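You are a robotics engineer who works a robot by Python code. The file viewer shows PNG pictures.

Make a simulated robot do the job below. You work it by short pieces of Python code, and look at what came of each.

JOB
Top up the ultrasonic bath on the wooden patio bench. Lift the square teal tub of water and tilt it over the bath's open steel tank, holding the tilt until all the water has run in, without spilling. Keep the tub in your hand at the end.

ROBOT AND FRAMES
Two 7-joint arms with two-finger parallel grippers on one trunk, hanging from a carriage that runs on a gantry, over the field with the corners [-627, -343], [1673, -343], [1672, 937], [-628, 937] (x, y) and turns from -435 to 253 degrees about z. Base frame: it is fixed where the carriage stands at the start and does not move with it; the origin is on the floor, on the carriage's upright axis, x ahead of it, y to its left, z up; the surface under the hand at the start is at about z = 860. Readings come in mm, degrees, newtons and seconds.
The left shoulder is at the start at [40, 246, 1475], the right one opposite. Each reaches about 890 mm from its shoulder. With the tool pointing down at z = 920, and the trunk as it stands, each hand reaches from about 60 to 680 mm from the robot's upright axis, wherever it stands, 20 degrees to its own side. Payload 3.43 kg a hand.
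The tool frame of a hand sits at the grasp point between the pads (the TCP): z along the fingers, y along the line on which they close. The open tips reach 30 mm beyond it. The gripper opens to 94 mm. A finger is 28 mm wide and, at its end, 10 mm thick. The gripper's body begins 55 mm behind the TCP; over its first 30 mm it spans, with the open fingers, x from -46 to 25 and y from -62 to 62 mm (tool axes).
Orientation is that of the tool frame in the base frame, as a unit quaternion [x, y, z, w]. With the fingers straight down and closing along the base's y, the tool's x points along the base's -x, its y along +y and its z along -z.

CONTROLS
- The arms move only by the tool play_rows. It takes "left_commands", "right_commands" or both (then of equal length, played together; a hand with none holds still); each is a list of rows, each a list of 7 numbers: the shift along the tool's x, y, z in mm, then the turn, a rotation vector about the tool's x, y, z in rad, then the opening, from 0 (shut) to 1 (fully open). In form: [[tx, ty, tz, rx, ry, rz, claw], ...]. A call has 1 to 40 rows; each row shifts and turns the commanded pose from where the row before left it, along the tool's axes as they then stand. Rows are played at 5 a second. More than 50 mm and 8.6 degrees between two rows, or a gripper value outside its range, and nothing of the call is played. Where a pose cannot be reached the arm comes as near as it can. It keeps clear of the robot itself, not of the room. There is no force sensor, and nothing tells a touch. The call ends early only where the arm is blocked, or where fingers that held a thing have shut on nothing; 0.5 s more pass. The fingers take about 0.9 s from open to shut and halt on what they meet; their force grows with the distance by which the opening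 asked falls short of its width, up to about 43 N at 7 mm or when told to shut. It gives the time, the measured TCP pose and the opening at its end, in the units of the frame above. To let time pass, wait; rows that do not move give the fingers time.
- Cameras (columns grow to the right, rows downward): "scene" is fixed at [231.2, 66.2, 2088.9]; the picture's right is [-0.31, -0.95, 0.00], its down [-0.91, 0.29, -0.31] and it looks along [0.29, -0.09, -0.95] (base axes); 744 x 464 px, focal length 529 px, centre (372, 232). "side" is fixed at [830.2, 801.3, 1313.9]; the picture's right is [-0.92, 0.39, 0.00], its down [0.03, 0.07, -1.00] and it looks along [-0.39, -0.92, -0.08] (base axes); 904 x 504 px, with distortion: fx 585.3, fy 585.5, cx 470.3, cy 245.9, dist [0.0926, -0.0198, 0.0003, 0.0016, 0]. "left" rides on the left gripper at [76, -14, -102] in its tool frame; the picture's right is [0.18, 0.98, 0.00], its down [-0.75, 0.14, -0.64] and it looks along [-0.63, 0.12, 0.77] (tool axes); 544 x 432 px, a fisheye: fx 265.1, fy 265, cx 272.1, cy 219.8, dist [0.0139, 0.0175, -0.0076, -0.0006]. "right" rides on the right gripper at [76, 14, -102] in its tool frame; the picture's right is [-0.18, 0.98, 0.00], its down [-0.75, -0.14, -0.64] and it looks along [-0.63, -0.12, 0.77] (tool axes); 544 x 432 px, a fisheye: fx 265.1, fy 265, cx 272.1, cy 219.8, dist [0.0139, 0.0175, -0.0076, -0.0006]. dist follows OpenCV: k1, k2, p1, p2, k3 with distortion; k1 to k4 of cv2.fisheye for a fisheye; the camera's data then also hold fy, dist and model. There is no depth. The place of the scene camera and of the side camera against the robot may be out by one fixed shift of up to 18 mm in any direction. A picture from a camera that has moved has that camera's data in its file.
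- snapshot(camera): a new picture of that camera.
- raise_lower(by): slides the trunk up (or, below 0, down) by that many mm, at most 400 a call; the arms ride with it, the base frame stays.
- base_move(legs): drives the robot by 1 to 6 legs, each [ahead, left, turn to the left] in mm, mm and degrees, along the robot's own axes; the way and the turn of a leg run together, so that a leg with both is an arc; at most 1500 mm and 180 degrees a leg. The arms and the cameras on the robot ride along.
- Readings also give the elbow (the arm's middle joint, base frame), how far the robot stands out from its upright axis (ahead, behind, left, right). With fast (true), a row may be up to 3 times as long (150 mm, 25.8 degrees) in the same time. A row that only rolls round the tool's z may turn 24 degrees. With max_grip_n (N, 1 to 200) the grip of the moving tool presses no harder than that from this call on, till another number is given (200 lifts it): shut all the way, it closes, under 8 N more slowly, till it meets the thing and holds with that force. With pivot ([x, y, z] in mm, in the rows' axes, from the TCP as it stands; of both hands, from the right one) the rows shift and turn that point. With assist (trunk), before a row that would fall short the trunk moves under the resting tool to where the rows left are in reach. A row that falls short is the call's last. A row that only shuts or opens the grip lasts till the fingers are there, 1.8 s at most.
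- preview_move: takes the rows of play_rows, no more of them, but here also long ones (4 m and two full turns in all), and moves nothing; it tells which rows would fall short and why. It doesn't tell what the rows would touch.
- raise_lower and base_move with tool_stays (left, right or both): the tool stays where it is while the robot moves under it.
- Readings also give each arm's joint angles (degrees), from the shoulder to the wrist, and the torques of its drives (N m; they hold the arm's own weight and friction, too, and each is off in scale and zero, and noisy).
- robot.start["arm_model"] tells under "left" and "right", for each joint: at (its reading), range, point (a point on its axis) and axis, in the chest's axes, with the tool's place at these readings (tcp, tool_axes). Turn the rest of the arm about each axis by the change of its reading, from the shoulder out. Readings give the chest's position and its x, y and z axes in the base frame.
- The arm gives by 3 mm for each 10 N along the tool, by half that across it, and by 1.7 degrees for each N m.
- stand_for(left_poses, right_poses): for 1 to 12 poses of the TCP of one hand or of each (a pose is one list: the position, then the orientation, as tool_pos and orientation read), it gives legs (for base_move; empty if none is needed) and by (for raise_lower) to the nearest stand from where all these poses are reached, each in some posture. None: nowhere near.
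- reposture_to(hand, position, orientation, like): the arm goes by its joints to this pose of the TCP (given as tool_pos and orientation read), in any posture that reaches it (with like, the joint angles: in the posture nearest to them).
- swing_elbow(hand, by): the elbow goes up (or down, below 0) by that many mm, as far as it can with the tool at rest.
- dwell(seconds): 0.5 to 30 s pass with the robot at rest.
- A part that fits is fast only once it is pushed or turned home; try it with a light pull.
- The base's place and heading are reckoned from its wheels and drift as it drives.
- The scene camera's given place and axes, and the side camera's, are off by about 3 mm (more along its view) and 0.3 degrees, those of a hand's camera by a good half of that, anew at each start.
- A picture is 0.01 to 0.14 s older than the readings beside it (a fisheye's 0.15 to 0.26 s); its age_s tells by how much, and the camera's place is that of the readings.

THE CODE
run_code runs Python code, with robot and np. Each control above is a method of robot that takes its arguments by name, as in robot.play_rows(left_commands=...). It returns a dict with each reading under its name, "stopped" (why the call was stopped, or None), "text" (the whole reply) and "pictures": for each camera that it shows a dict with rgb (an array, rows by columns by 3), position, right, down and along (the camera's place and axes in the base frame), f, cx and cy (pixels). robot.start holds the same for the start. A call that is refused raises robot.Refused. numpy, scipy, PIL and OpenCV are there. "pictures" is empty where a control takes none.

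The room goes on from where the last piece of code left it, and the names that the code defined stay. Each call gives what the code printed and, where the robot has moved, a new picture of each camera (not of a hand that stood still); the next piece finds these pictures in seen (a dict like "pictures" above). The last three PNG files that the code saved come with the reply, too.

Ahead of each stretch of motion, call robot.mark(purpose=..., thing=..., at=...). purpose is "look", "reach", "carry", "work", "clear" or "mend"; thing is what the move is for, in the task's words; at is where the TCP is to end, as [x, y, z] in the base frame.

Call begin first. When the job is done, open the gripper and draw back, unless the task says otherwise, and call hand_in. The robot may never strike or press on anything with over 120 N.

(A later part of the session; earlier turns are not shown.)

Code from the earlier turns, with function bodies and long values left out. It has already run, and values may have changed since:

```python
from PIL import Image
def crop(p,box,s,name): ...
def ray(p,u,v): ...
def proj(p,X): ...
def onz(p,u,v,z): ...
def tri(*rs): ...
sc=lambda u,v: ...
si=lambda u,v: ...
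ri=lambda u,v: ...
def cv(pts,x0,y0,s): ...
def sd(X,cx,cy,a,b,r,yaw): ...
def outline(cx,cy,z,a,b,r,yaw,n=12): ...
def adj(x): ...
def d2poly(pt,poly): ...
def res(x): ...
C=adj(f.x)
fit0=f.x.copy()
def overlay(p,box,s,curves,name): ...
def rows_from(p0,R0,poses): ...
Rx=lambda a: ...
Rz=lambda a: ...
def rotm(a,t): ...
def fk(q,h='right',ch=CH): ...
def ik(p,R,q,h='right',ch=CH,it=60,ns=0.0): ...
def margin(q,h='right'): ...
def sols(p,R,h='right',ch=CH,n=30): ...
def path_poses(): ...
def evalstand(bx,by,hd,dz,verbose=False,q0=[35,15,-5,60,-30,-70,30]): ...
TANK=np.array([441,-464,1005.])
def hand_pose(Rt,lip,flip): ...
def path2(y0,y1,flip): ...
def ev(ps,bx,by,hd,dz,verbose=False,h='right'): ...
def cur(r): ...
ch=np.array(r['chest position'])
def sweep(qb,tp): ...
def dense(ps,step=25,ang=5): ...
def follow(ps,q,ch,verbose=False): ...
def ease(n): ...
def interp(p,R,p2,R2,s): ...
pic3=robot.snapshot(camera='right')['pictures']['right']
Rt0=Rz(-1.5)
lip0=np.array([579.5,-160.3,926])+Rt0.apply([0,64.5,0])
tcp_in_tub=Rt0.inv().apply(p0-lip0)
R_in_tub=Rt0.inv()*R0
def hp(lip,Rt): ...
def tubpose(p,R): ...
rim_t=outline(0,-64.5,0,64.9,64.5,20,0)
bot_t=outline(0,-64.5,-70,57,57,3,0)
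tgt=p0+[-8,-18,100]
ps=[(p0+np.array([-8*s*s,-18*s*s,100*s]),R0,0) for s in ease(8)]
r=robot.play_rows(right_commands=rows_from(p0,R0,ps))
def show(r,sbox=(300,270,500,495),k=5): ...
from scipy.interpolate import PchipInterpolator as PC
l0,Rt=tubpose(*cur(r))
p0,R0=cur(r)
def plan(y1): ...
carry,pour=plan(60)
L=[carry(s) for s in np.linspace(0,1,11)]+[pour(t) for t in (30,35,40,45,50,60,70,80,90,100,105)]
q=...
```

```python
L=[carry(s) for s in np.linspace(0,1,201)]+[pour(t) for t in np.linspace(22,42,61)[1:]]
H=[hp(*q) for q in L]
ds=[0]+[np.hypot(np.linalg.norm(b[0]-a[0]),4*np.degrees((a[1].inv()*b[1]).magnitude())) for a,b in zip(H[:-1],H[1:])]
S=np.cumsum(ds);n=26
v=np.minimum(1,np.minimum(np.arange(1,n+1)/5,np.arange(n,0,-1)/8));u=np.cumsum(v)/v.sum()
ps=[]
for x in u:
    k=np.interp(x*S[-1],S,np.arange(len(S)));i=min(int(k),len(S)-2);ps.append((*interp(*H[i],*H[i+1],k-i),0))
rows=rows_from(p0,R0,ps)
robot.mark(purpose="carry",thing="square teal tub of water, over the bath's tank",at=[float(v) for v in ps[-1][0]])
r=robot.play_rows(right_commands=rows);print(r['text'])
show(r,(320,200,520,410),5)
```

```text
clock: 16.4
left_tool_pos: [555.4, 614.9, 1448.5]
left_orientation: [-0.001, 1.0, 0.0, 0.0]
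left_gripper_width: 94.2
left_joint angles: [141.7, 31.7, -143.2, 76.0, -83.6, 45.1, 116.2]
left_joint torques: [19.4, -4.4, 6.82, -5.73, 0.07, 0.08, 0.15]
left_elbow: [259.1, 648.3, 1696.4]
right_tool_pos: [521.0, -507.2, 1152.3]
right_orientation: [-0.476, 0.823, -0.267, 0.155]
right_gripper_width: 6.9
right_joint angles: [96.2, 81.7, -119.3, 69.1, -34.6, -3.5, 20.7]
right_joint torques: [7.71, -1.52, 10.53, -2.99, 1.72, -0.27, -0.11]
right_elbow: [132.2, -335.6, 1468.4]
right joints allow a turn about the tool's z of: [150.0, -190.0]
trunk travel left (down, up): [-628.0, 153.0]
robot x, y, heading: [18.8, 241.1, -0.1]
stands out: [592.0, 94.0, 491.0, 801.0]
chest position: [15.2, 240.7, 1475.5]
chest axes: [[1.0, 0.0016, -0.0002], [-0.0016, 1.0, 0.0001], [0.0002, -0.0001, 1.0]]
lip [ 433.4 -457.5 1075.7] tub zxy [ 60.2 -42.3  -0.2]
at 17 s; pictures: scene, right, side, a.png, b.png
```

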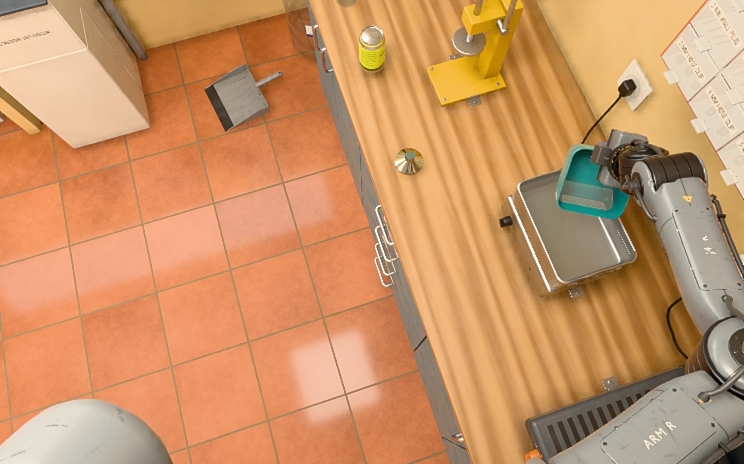

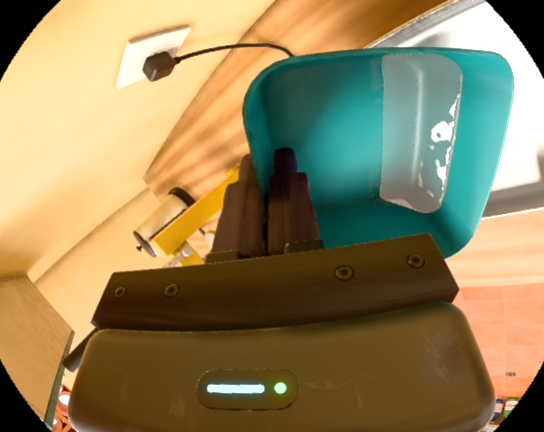

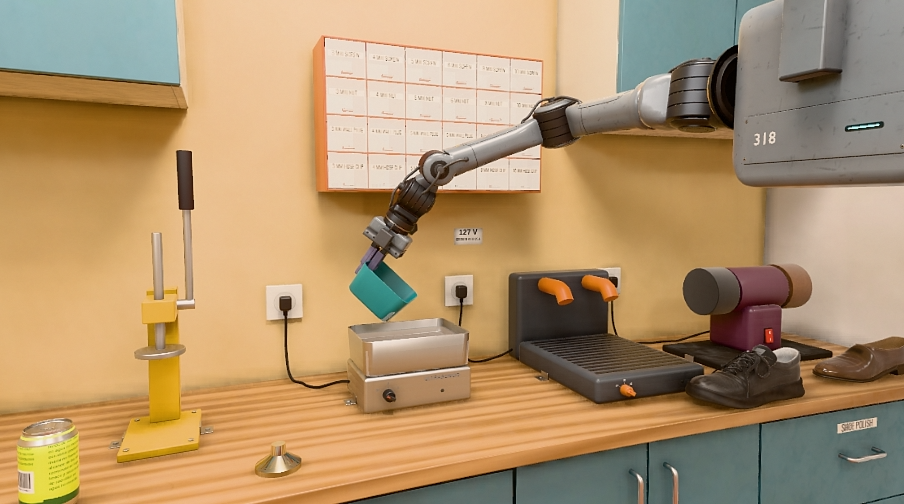

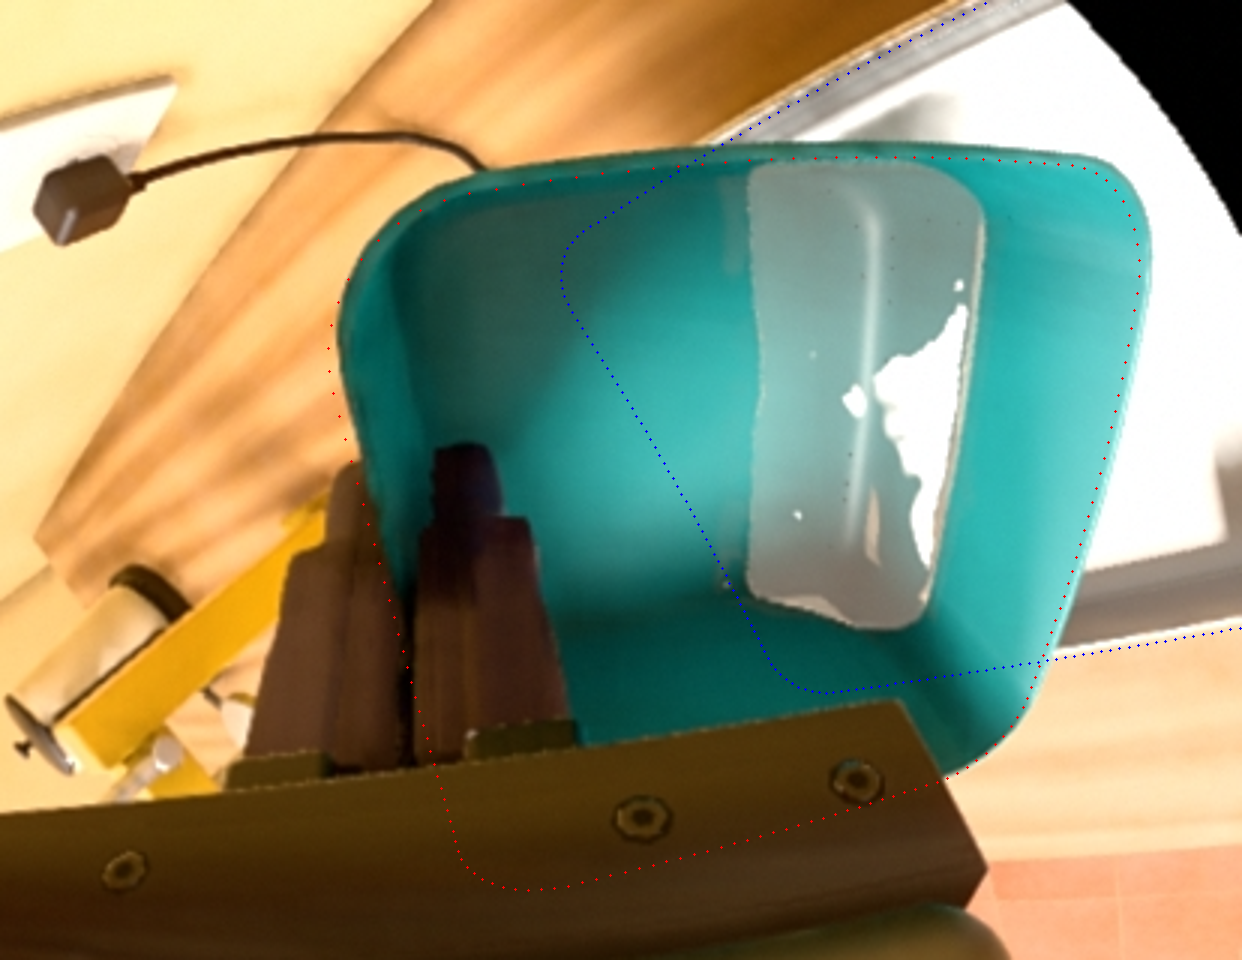

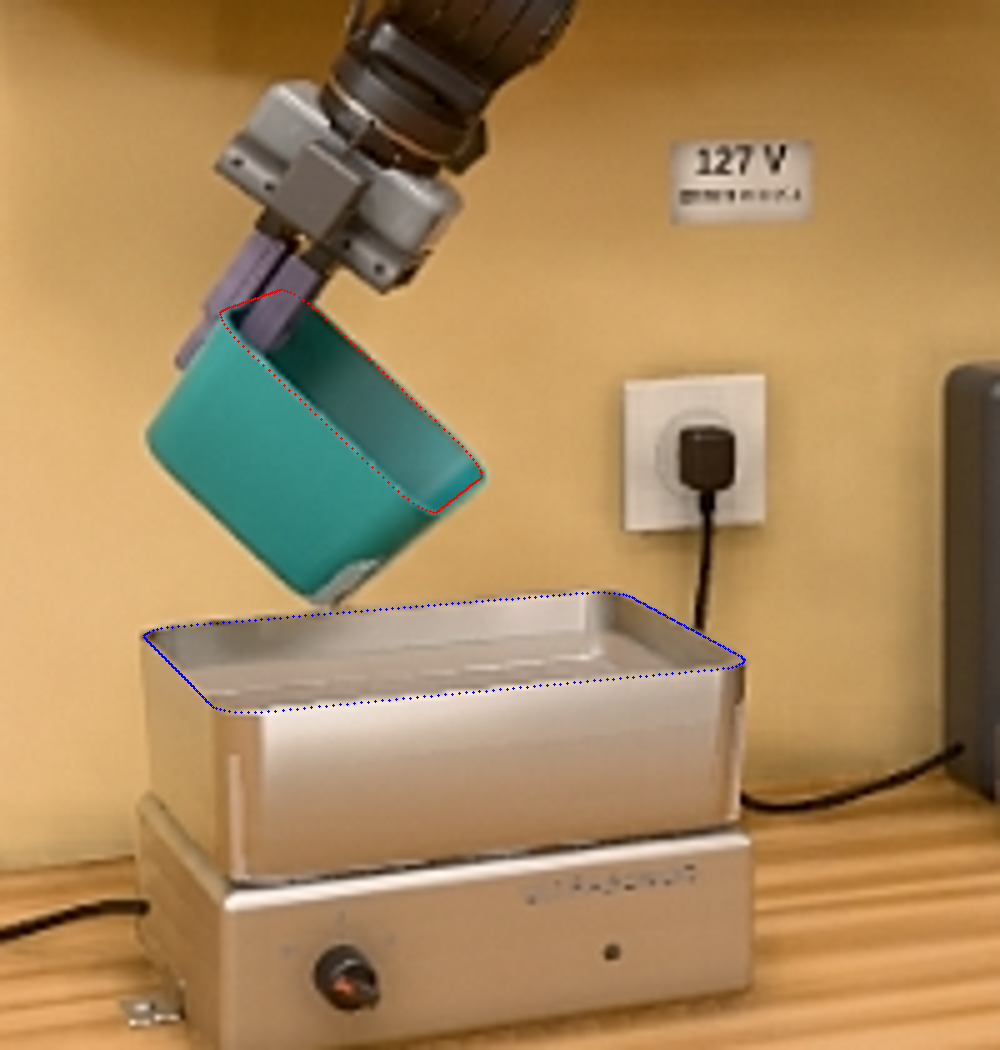

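```python
p0,R0=cur(r)
v=np.r_[.8,1.6,2.4,2.8,2.8,2.8,2.4,2.0,np.full(21,1.45),1.8,2.2,2.4,2.4,2.2,1.6,.8]
ths=42+np.cumsum(v)/v.sum()*62
ps=[(*hp(*pour(t)),0) for t in ths]
rows=rows_from(p0,R0,ps)
t=robot.preview_move(right_commands=rows)['text'];print(t)
if 'every row' in t:
    robot.mark(purpose="work",thing="square teal tub of water: pour into the bath's open steel tank",at=[float(v) for v in ps[-1][0]])
    r=robot.play_rows(right_commands=rows);print(r['text'])
    crop(robot.snapshot(camera='side')['pictures']['side'],(320,200,520,410),5,'c.png')
    if not r['stopped']: r=robot.dwell(seconds=2)
    show(r,(320,200,520,410),5)
```

```text
every row is in reach
clock: 25.6
left_tool_pos: [555.5, 614.9, 1448.5]
left_orientation: [-0.001, 1.0, 0.0, 0.0]
left_gripper_width: 94.2
left_joint angles: [141.8, 31.7, -143.2, 75.9, -83.7, 45.1, 116.1]
left_joint torques: [19.4, -4.24, 6.85, -5.76, 0.06, 0.05, 0.17]
left_elbow: [259.1, 648.3, 1696.4]
right_tool_pos: [431.2, -456.1, 1166.1]
right_orientation: [0.326, -0.574, 0.651, -0.374]
right_gripper_width: 6.5
right_joint angles: [44.0, 79.8, -117.4, 80.4, 80.7, -34.9, -2.6]
right_joint torques: [3.41, 11.46, 4.91, -3.05, 2.61, 0.06, -0.07]
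right_elbow: [109.4, -332.5, 1400.7]
right joints allow a turn about the tool's z of: [170.0, -170.0]
trunk travel left (down, up): [-628.0, 153.0]
robot x, y, heading: [18.8, 241.1, -0.1]
stands out: [592.0, 94.0, 490.0, 732.0]
chest position: [15.7, 240.2, 1475.0]
chest axes: [[1.0, 0.0016, 0.0], [-0.0016, 1.0, 0.0], [0.0, 0.0, 1.0]]
lip [ 447.5 -465.7 1040.7] tub zxy [-119.7  -76.3 -179.4]
at 28 s; pictures: scene, right, side, c.png, a.png, b.png
```

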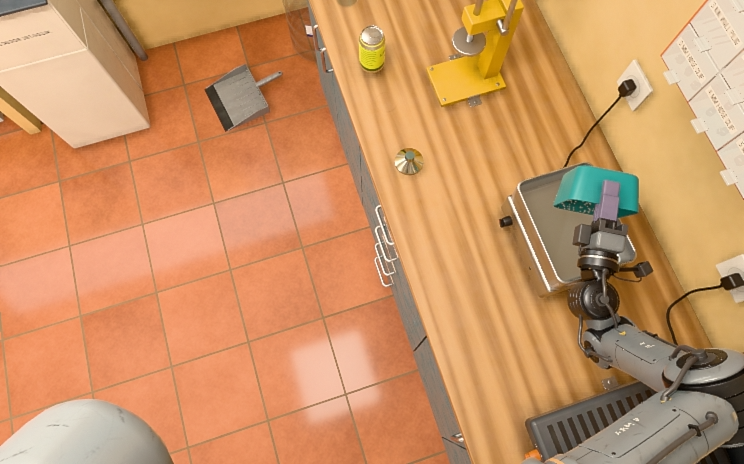

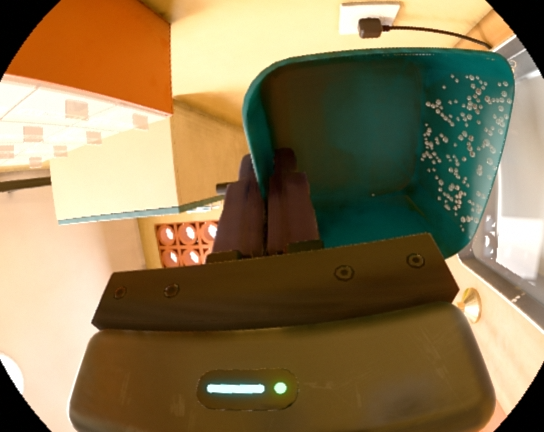

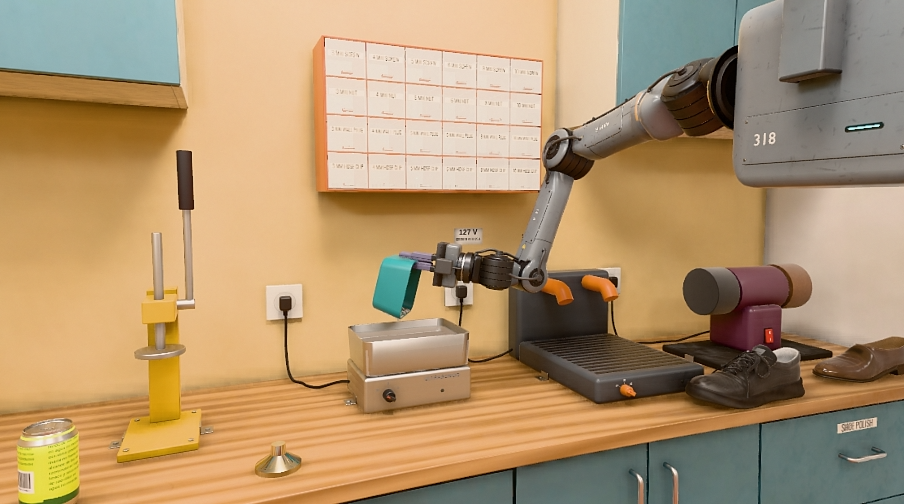

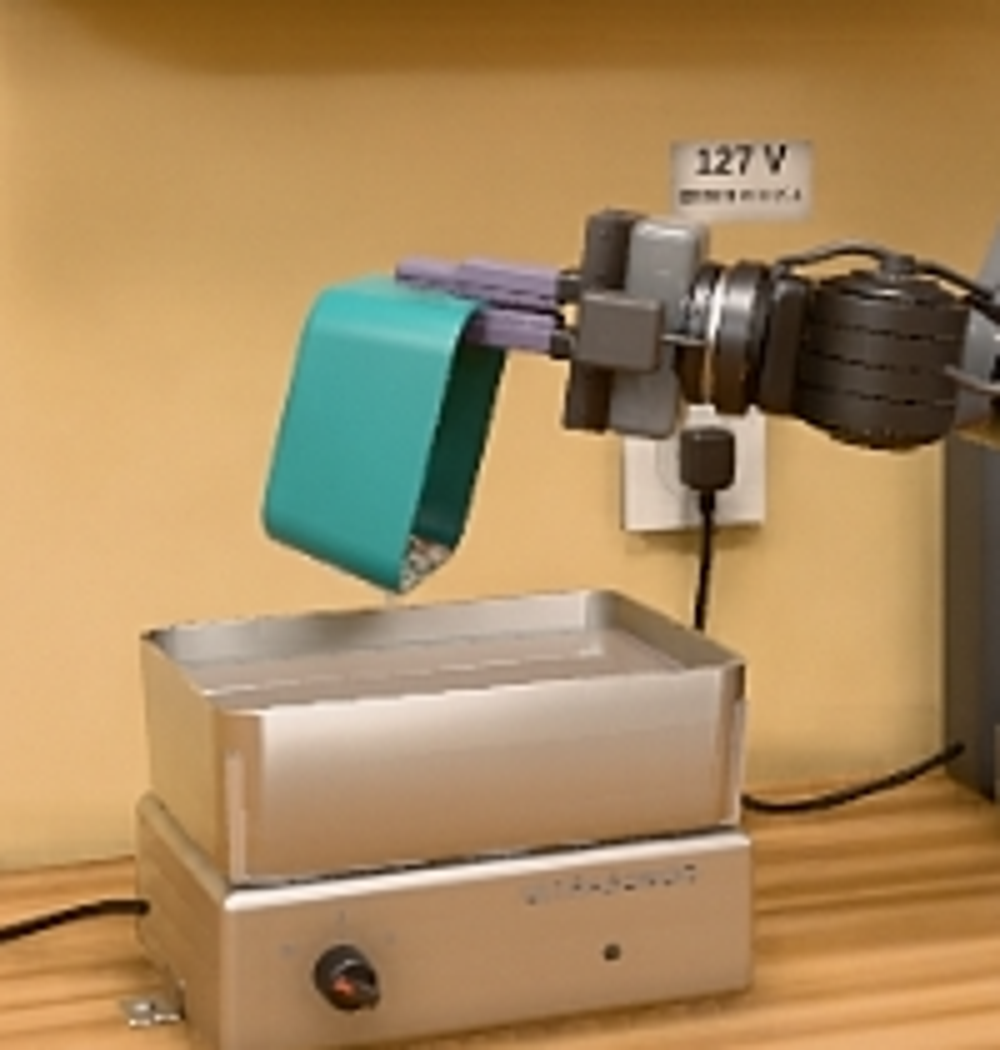

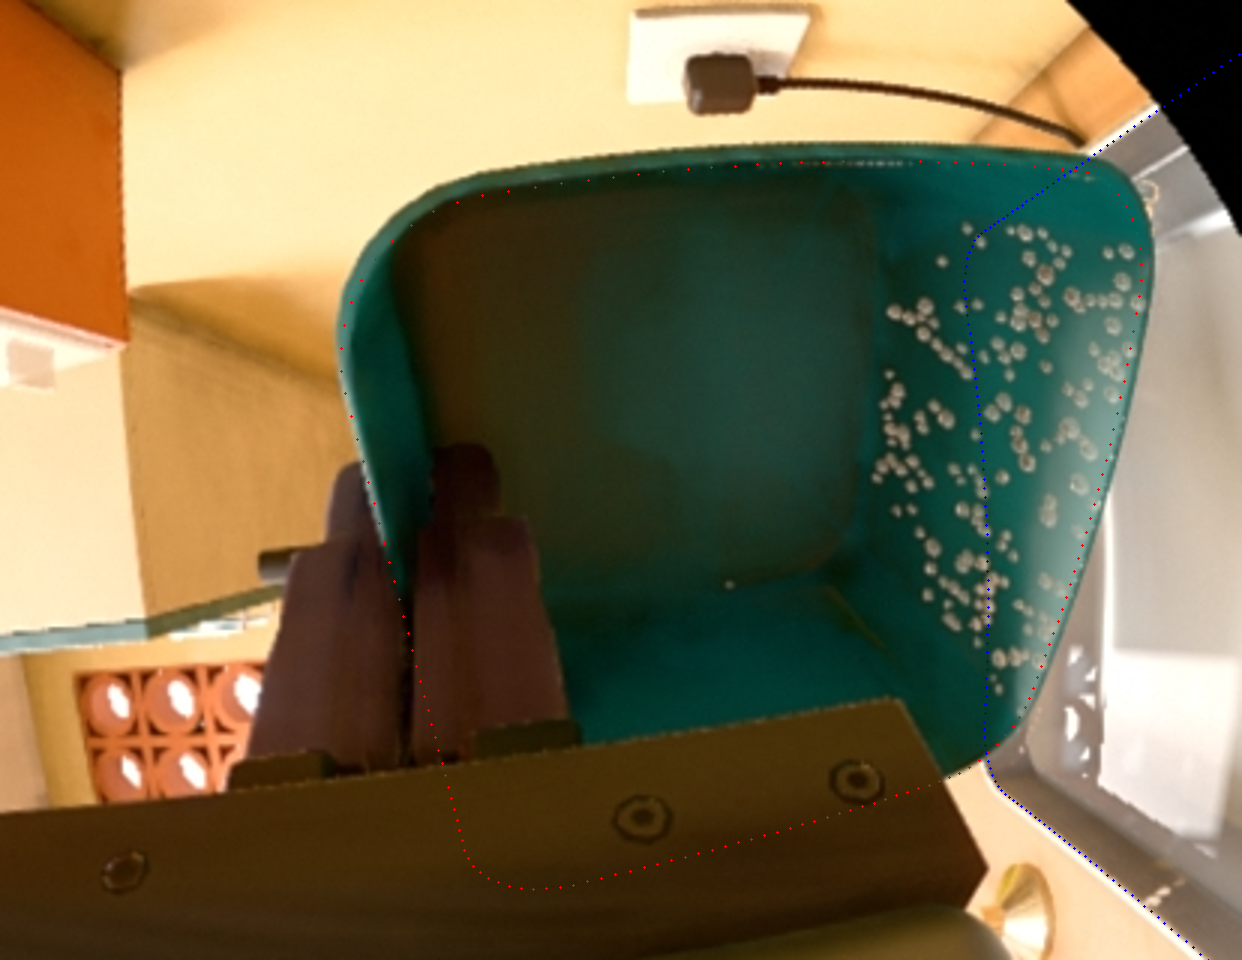

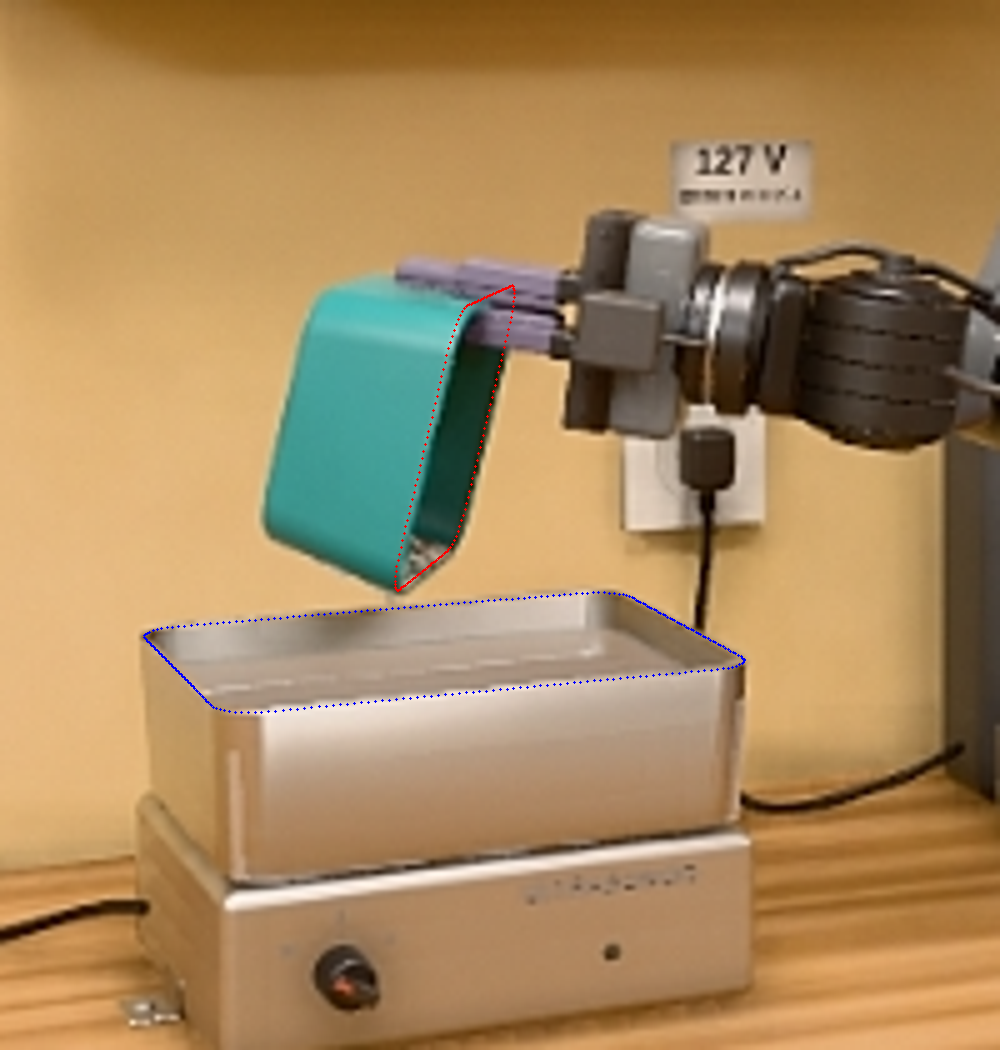

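```python
p0,R0=cur(r)
T=[0,22,35,48,60,80,104];LP=np.array([[358,-380,1108],[392,-415,1099],[412,-436,1089]]+[[430,-452,1077],[440,-461,1066],[447,-466,1050],list(tubpose(p0,R0)[0])])
f_=PC(T,LP)
ps=[(*hp(f_(t),Rz(60)*Rx(-t)),0) for t in 104*(1-ease(22))]
rows=rows_from(p0,R0,ps)
t=robot.preview_move(right_commands=rows)['text'];print(t)
if 'every row' in t:
    robot.mark(purpose="work",thing="square teal tub: turn upright after the pour and keep in hand",at=[float(v) for v in ps[-1][0]])
    r=robot.play_rows(right_commands=rows);print(r['text'])
    crop(robot.snapshot(camera='side')['pictures']['side'],(290,220,540,490),4,'a.png')
    crop(robot.snapshot(camera='scene')['pictures']['scene'],(370,110,700,350),4,'b.png')
```

```text
every row is in reach
clock: 32.8
left_tool_pos: [555.4, 614.8, 1448.3]
left_orientation: [-0.001, 1.0, 0.0, 0.0]
left_gripper_width: 94.2
left_joint angles: [141.8, 31.6, -143.2, 75.8, -83.7, 45.2, 116.0]
left_joint torques: [19.79, -4.41, 6.89, -5.84, 0.01, 0.11, 0.12]
left_elbow: [258.5, 646.4, 1694.5]
right_tool_pos: [467.5, -445.0, 1099.8]
right_orientation: [-0.5, 0.864, 0.048, -0.029]
right_gripper_width: 6.5
right_joint angles: [82.2, 48.5, -128.2, 20.7, -73.4, 38.9, 7.6]
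right_joint torques: [12.72, 1.87, 1.57, -6.82, -0.48, -0.14, -0.09]
right_elbow: [293.9, -242.5, 1424.2]
right joints allow a turn about the tool's z of: [170.0, -190.0]
trunk travel left (down, up): [-628.0, 153.0]
robot x, y, heading: [18.8, 241.1, -0.1]
stands out: [592.0, 94.0, 490.0, 777.0]
chest position: [15.6, 240.1, 1474.6]
chest axes: [[1.0, 0.0015, -0.0002], [-0.0015, 1.0, -0.0001], [0.0002, 0.0001, 1.0]]
at 33 s; pictures: scene, right, side, a.png, b.png
```

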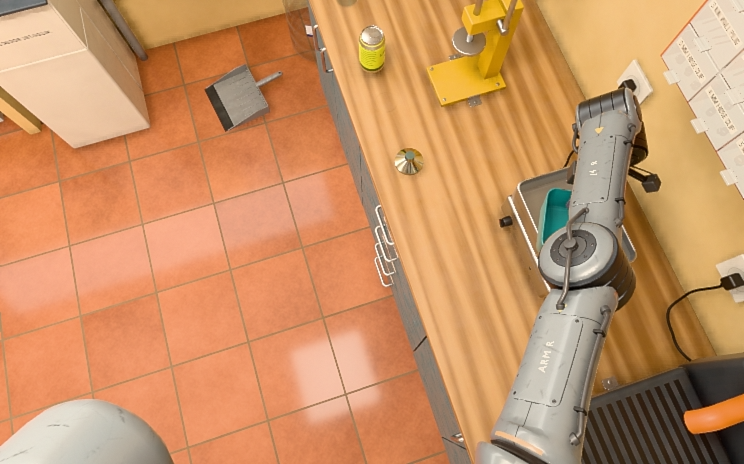

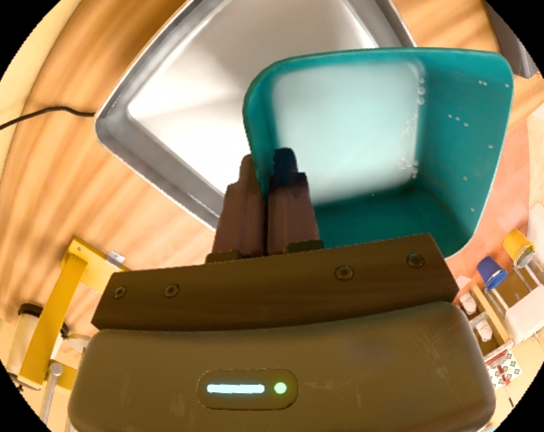

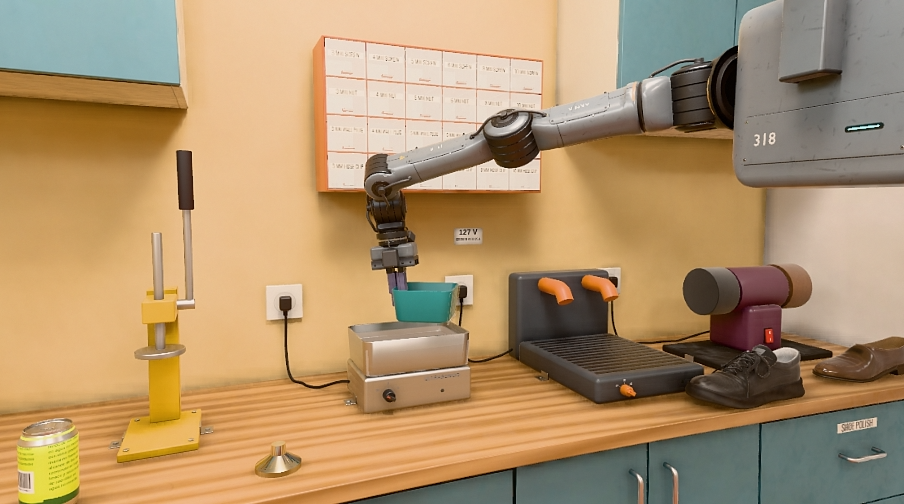

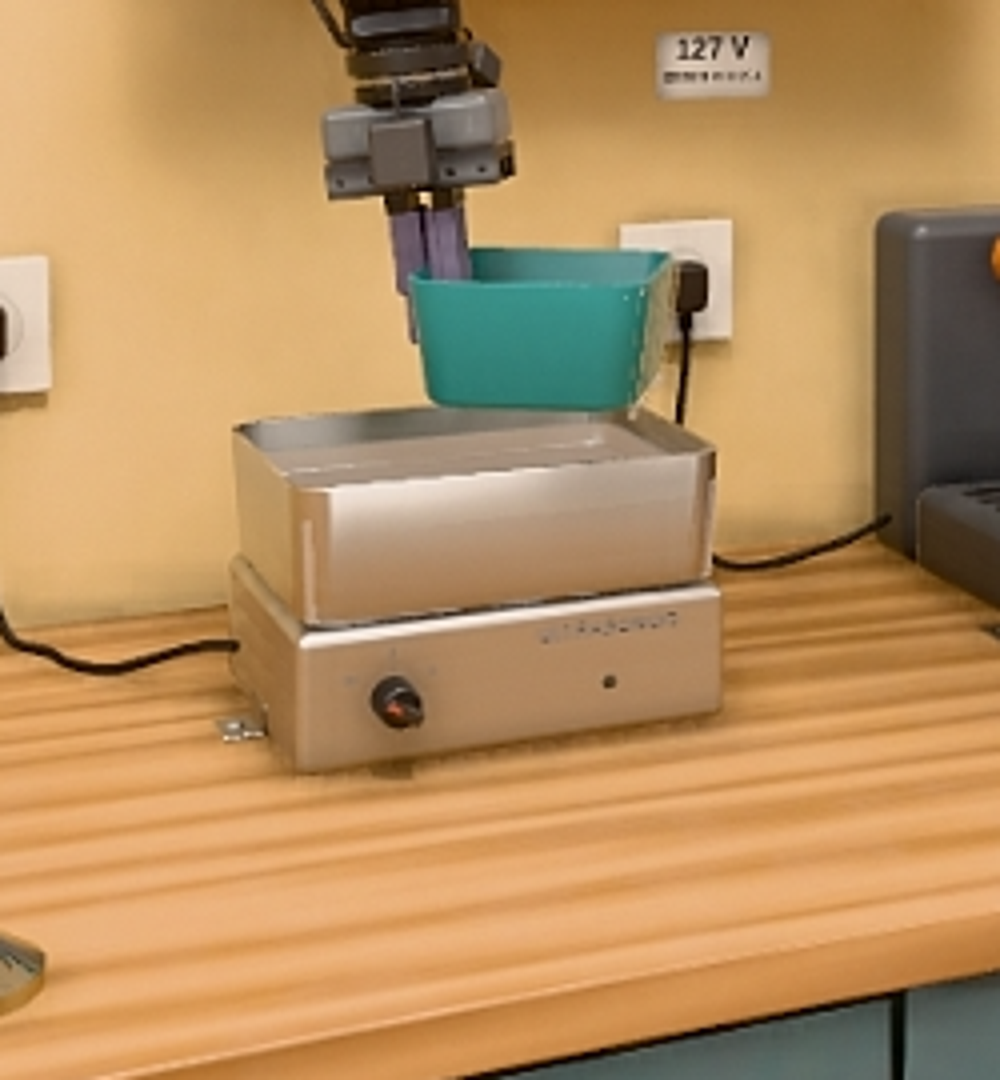

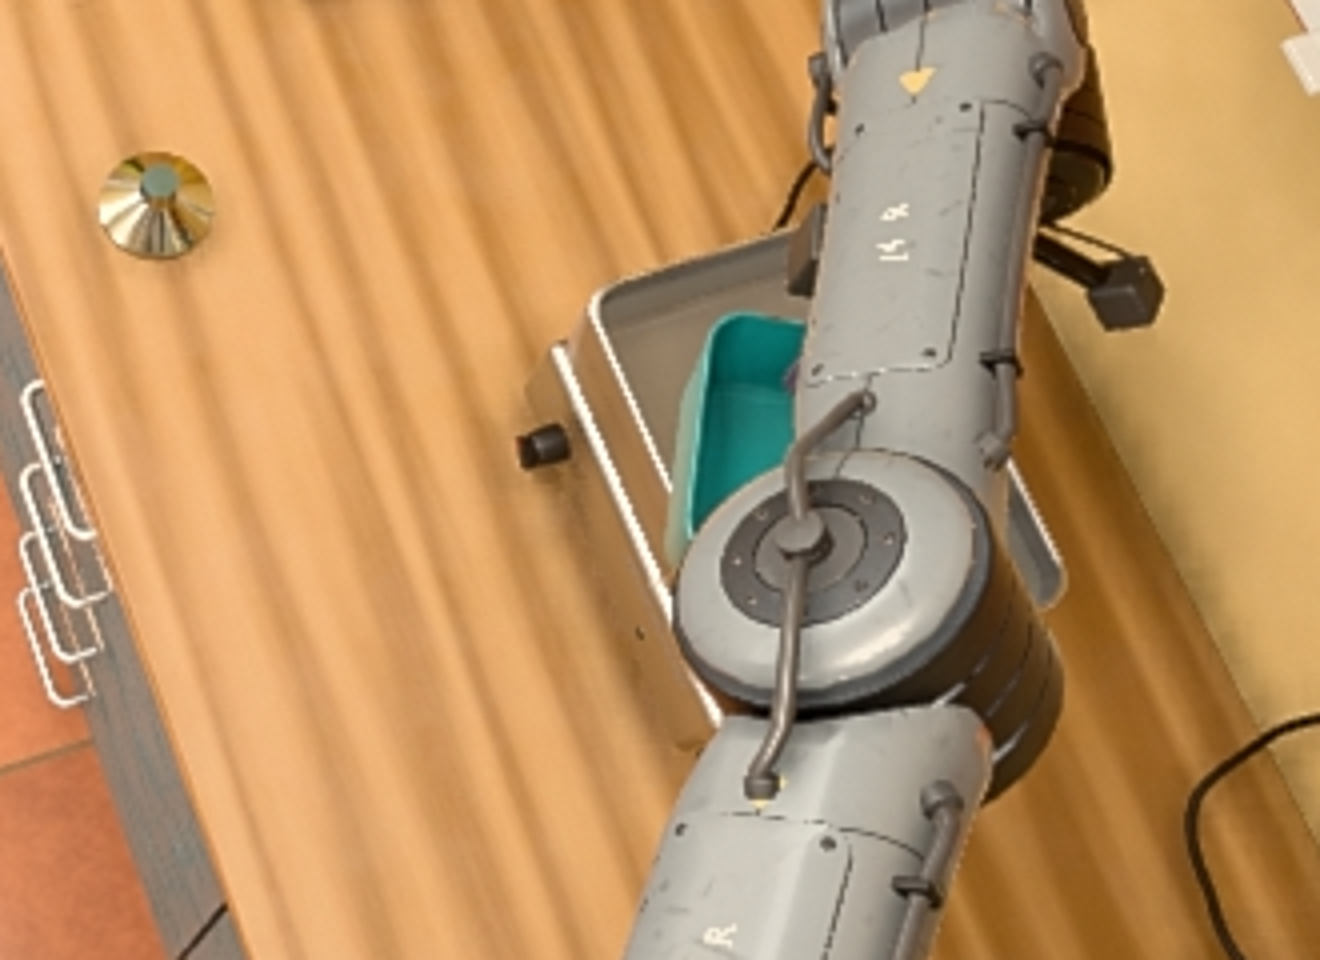

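```python
a=np.concatenate([pic3['rgb'][35:265,230:525],seen['right']['rgb'][35:265,230:525]],1)
Image.fromarray(a).resize((a.shape[1]*3,a.shape[0]*3),Image.BICUBIC).save('a.png')
```

```text
at 33 s; pictures: a.png
```

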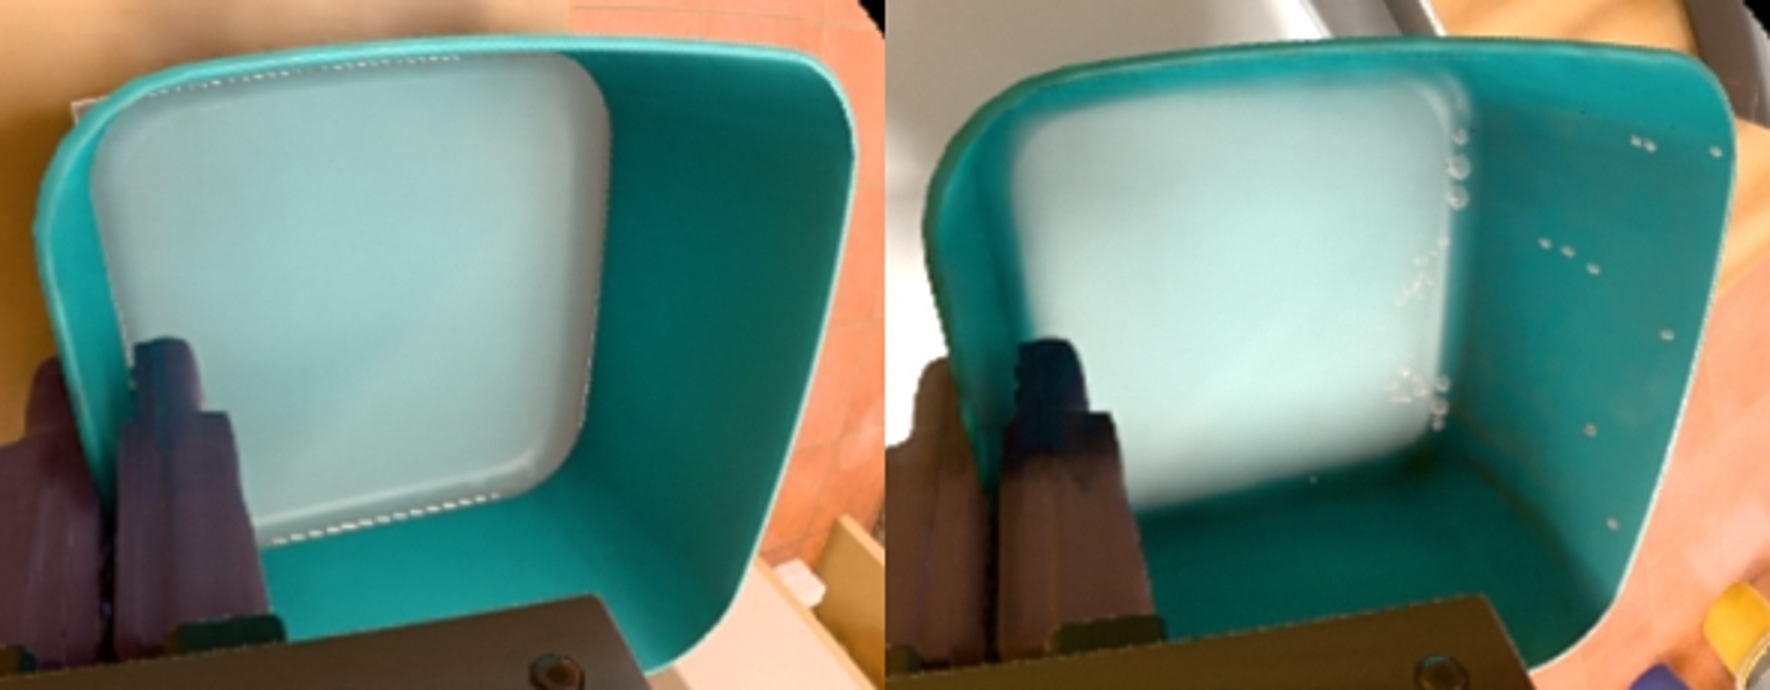

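Request:
hand_in()

```text
Handed in.
```

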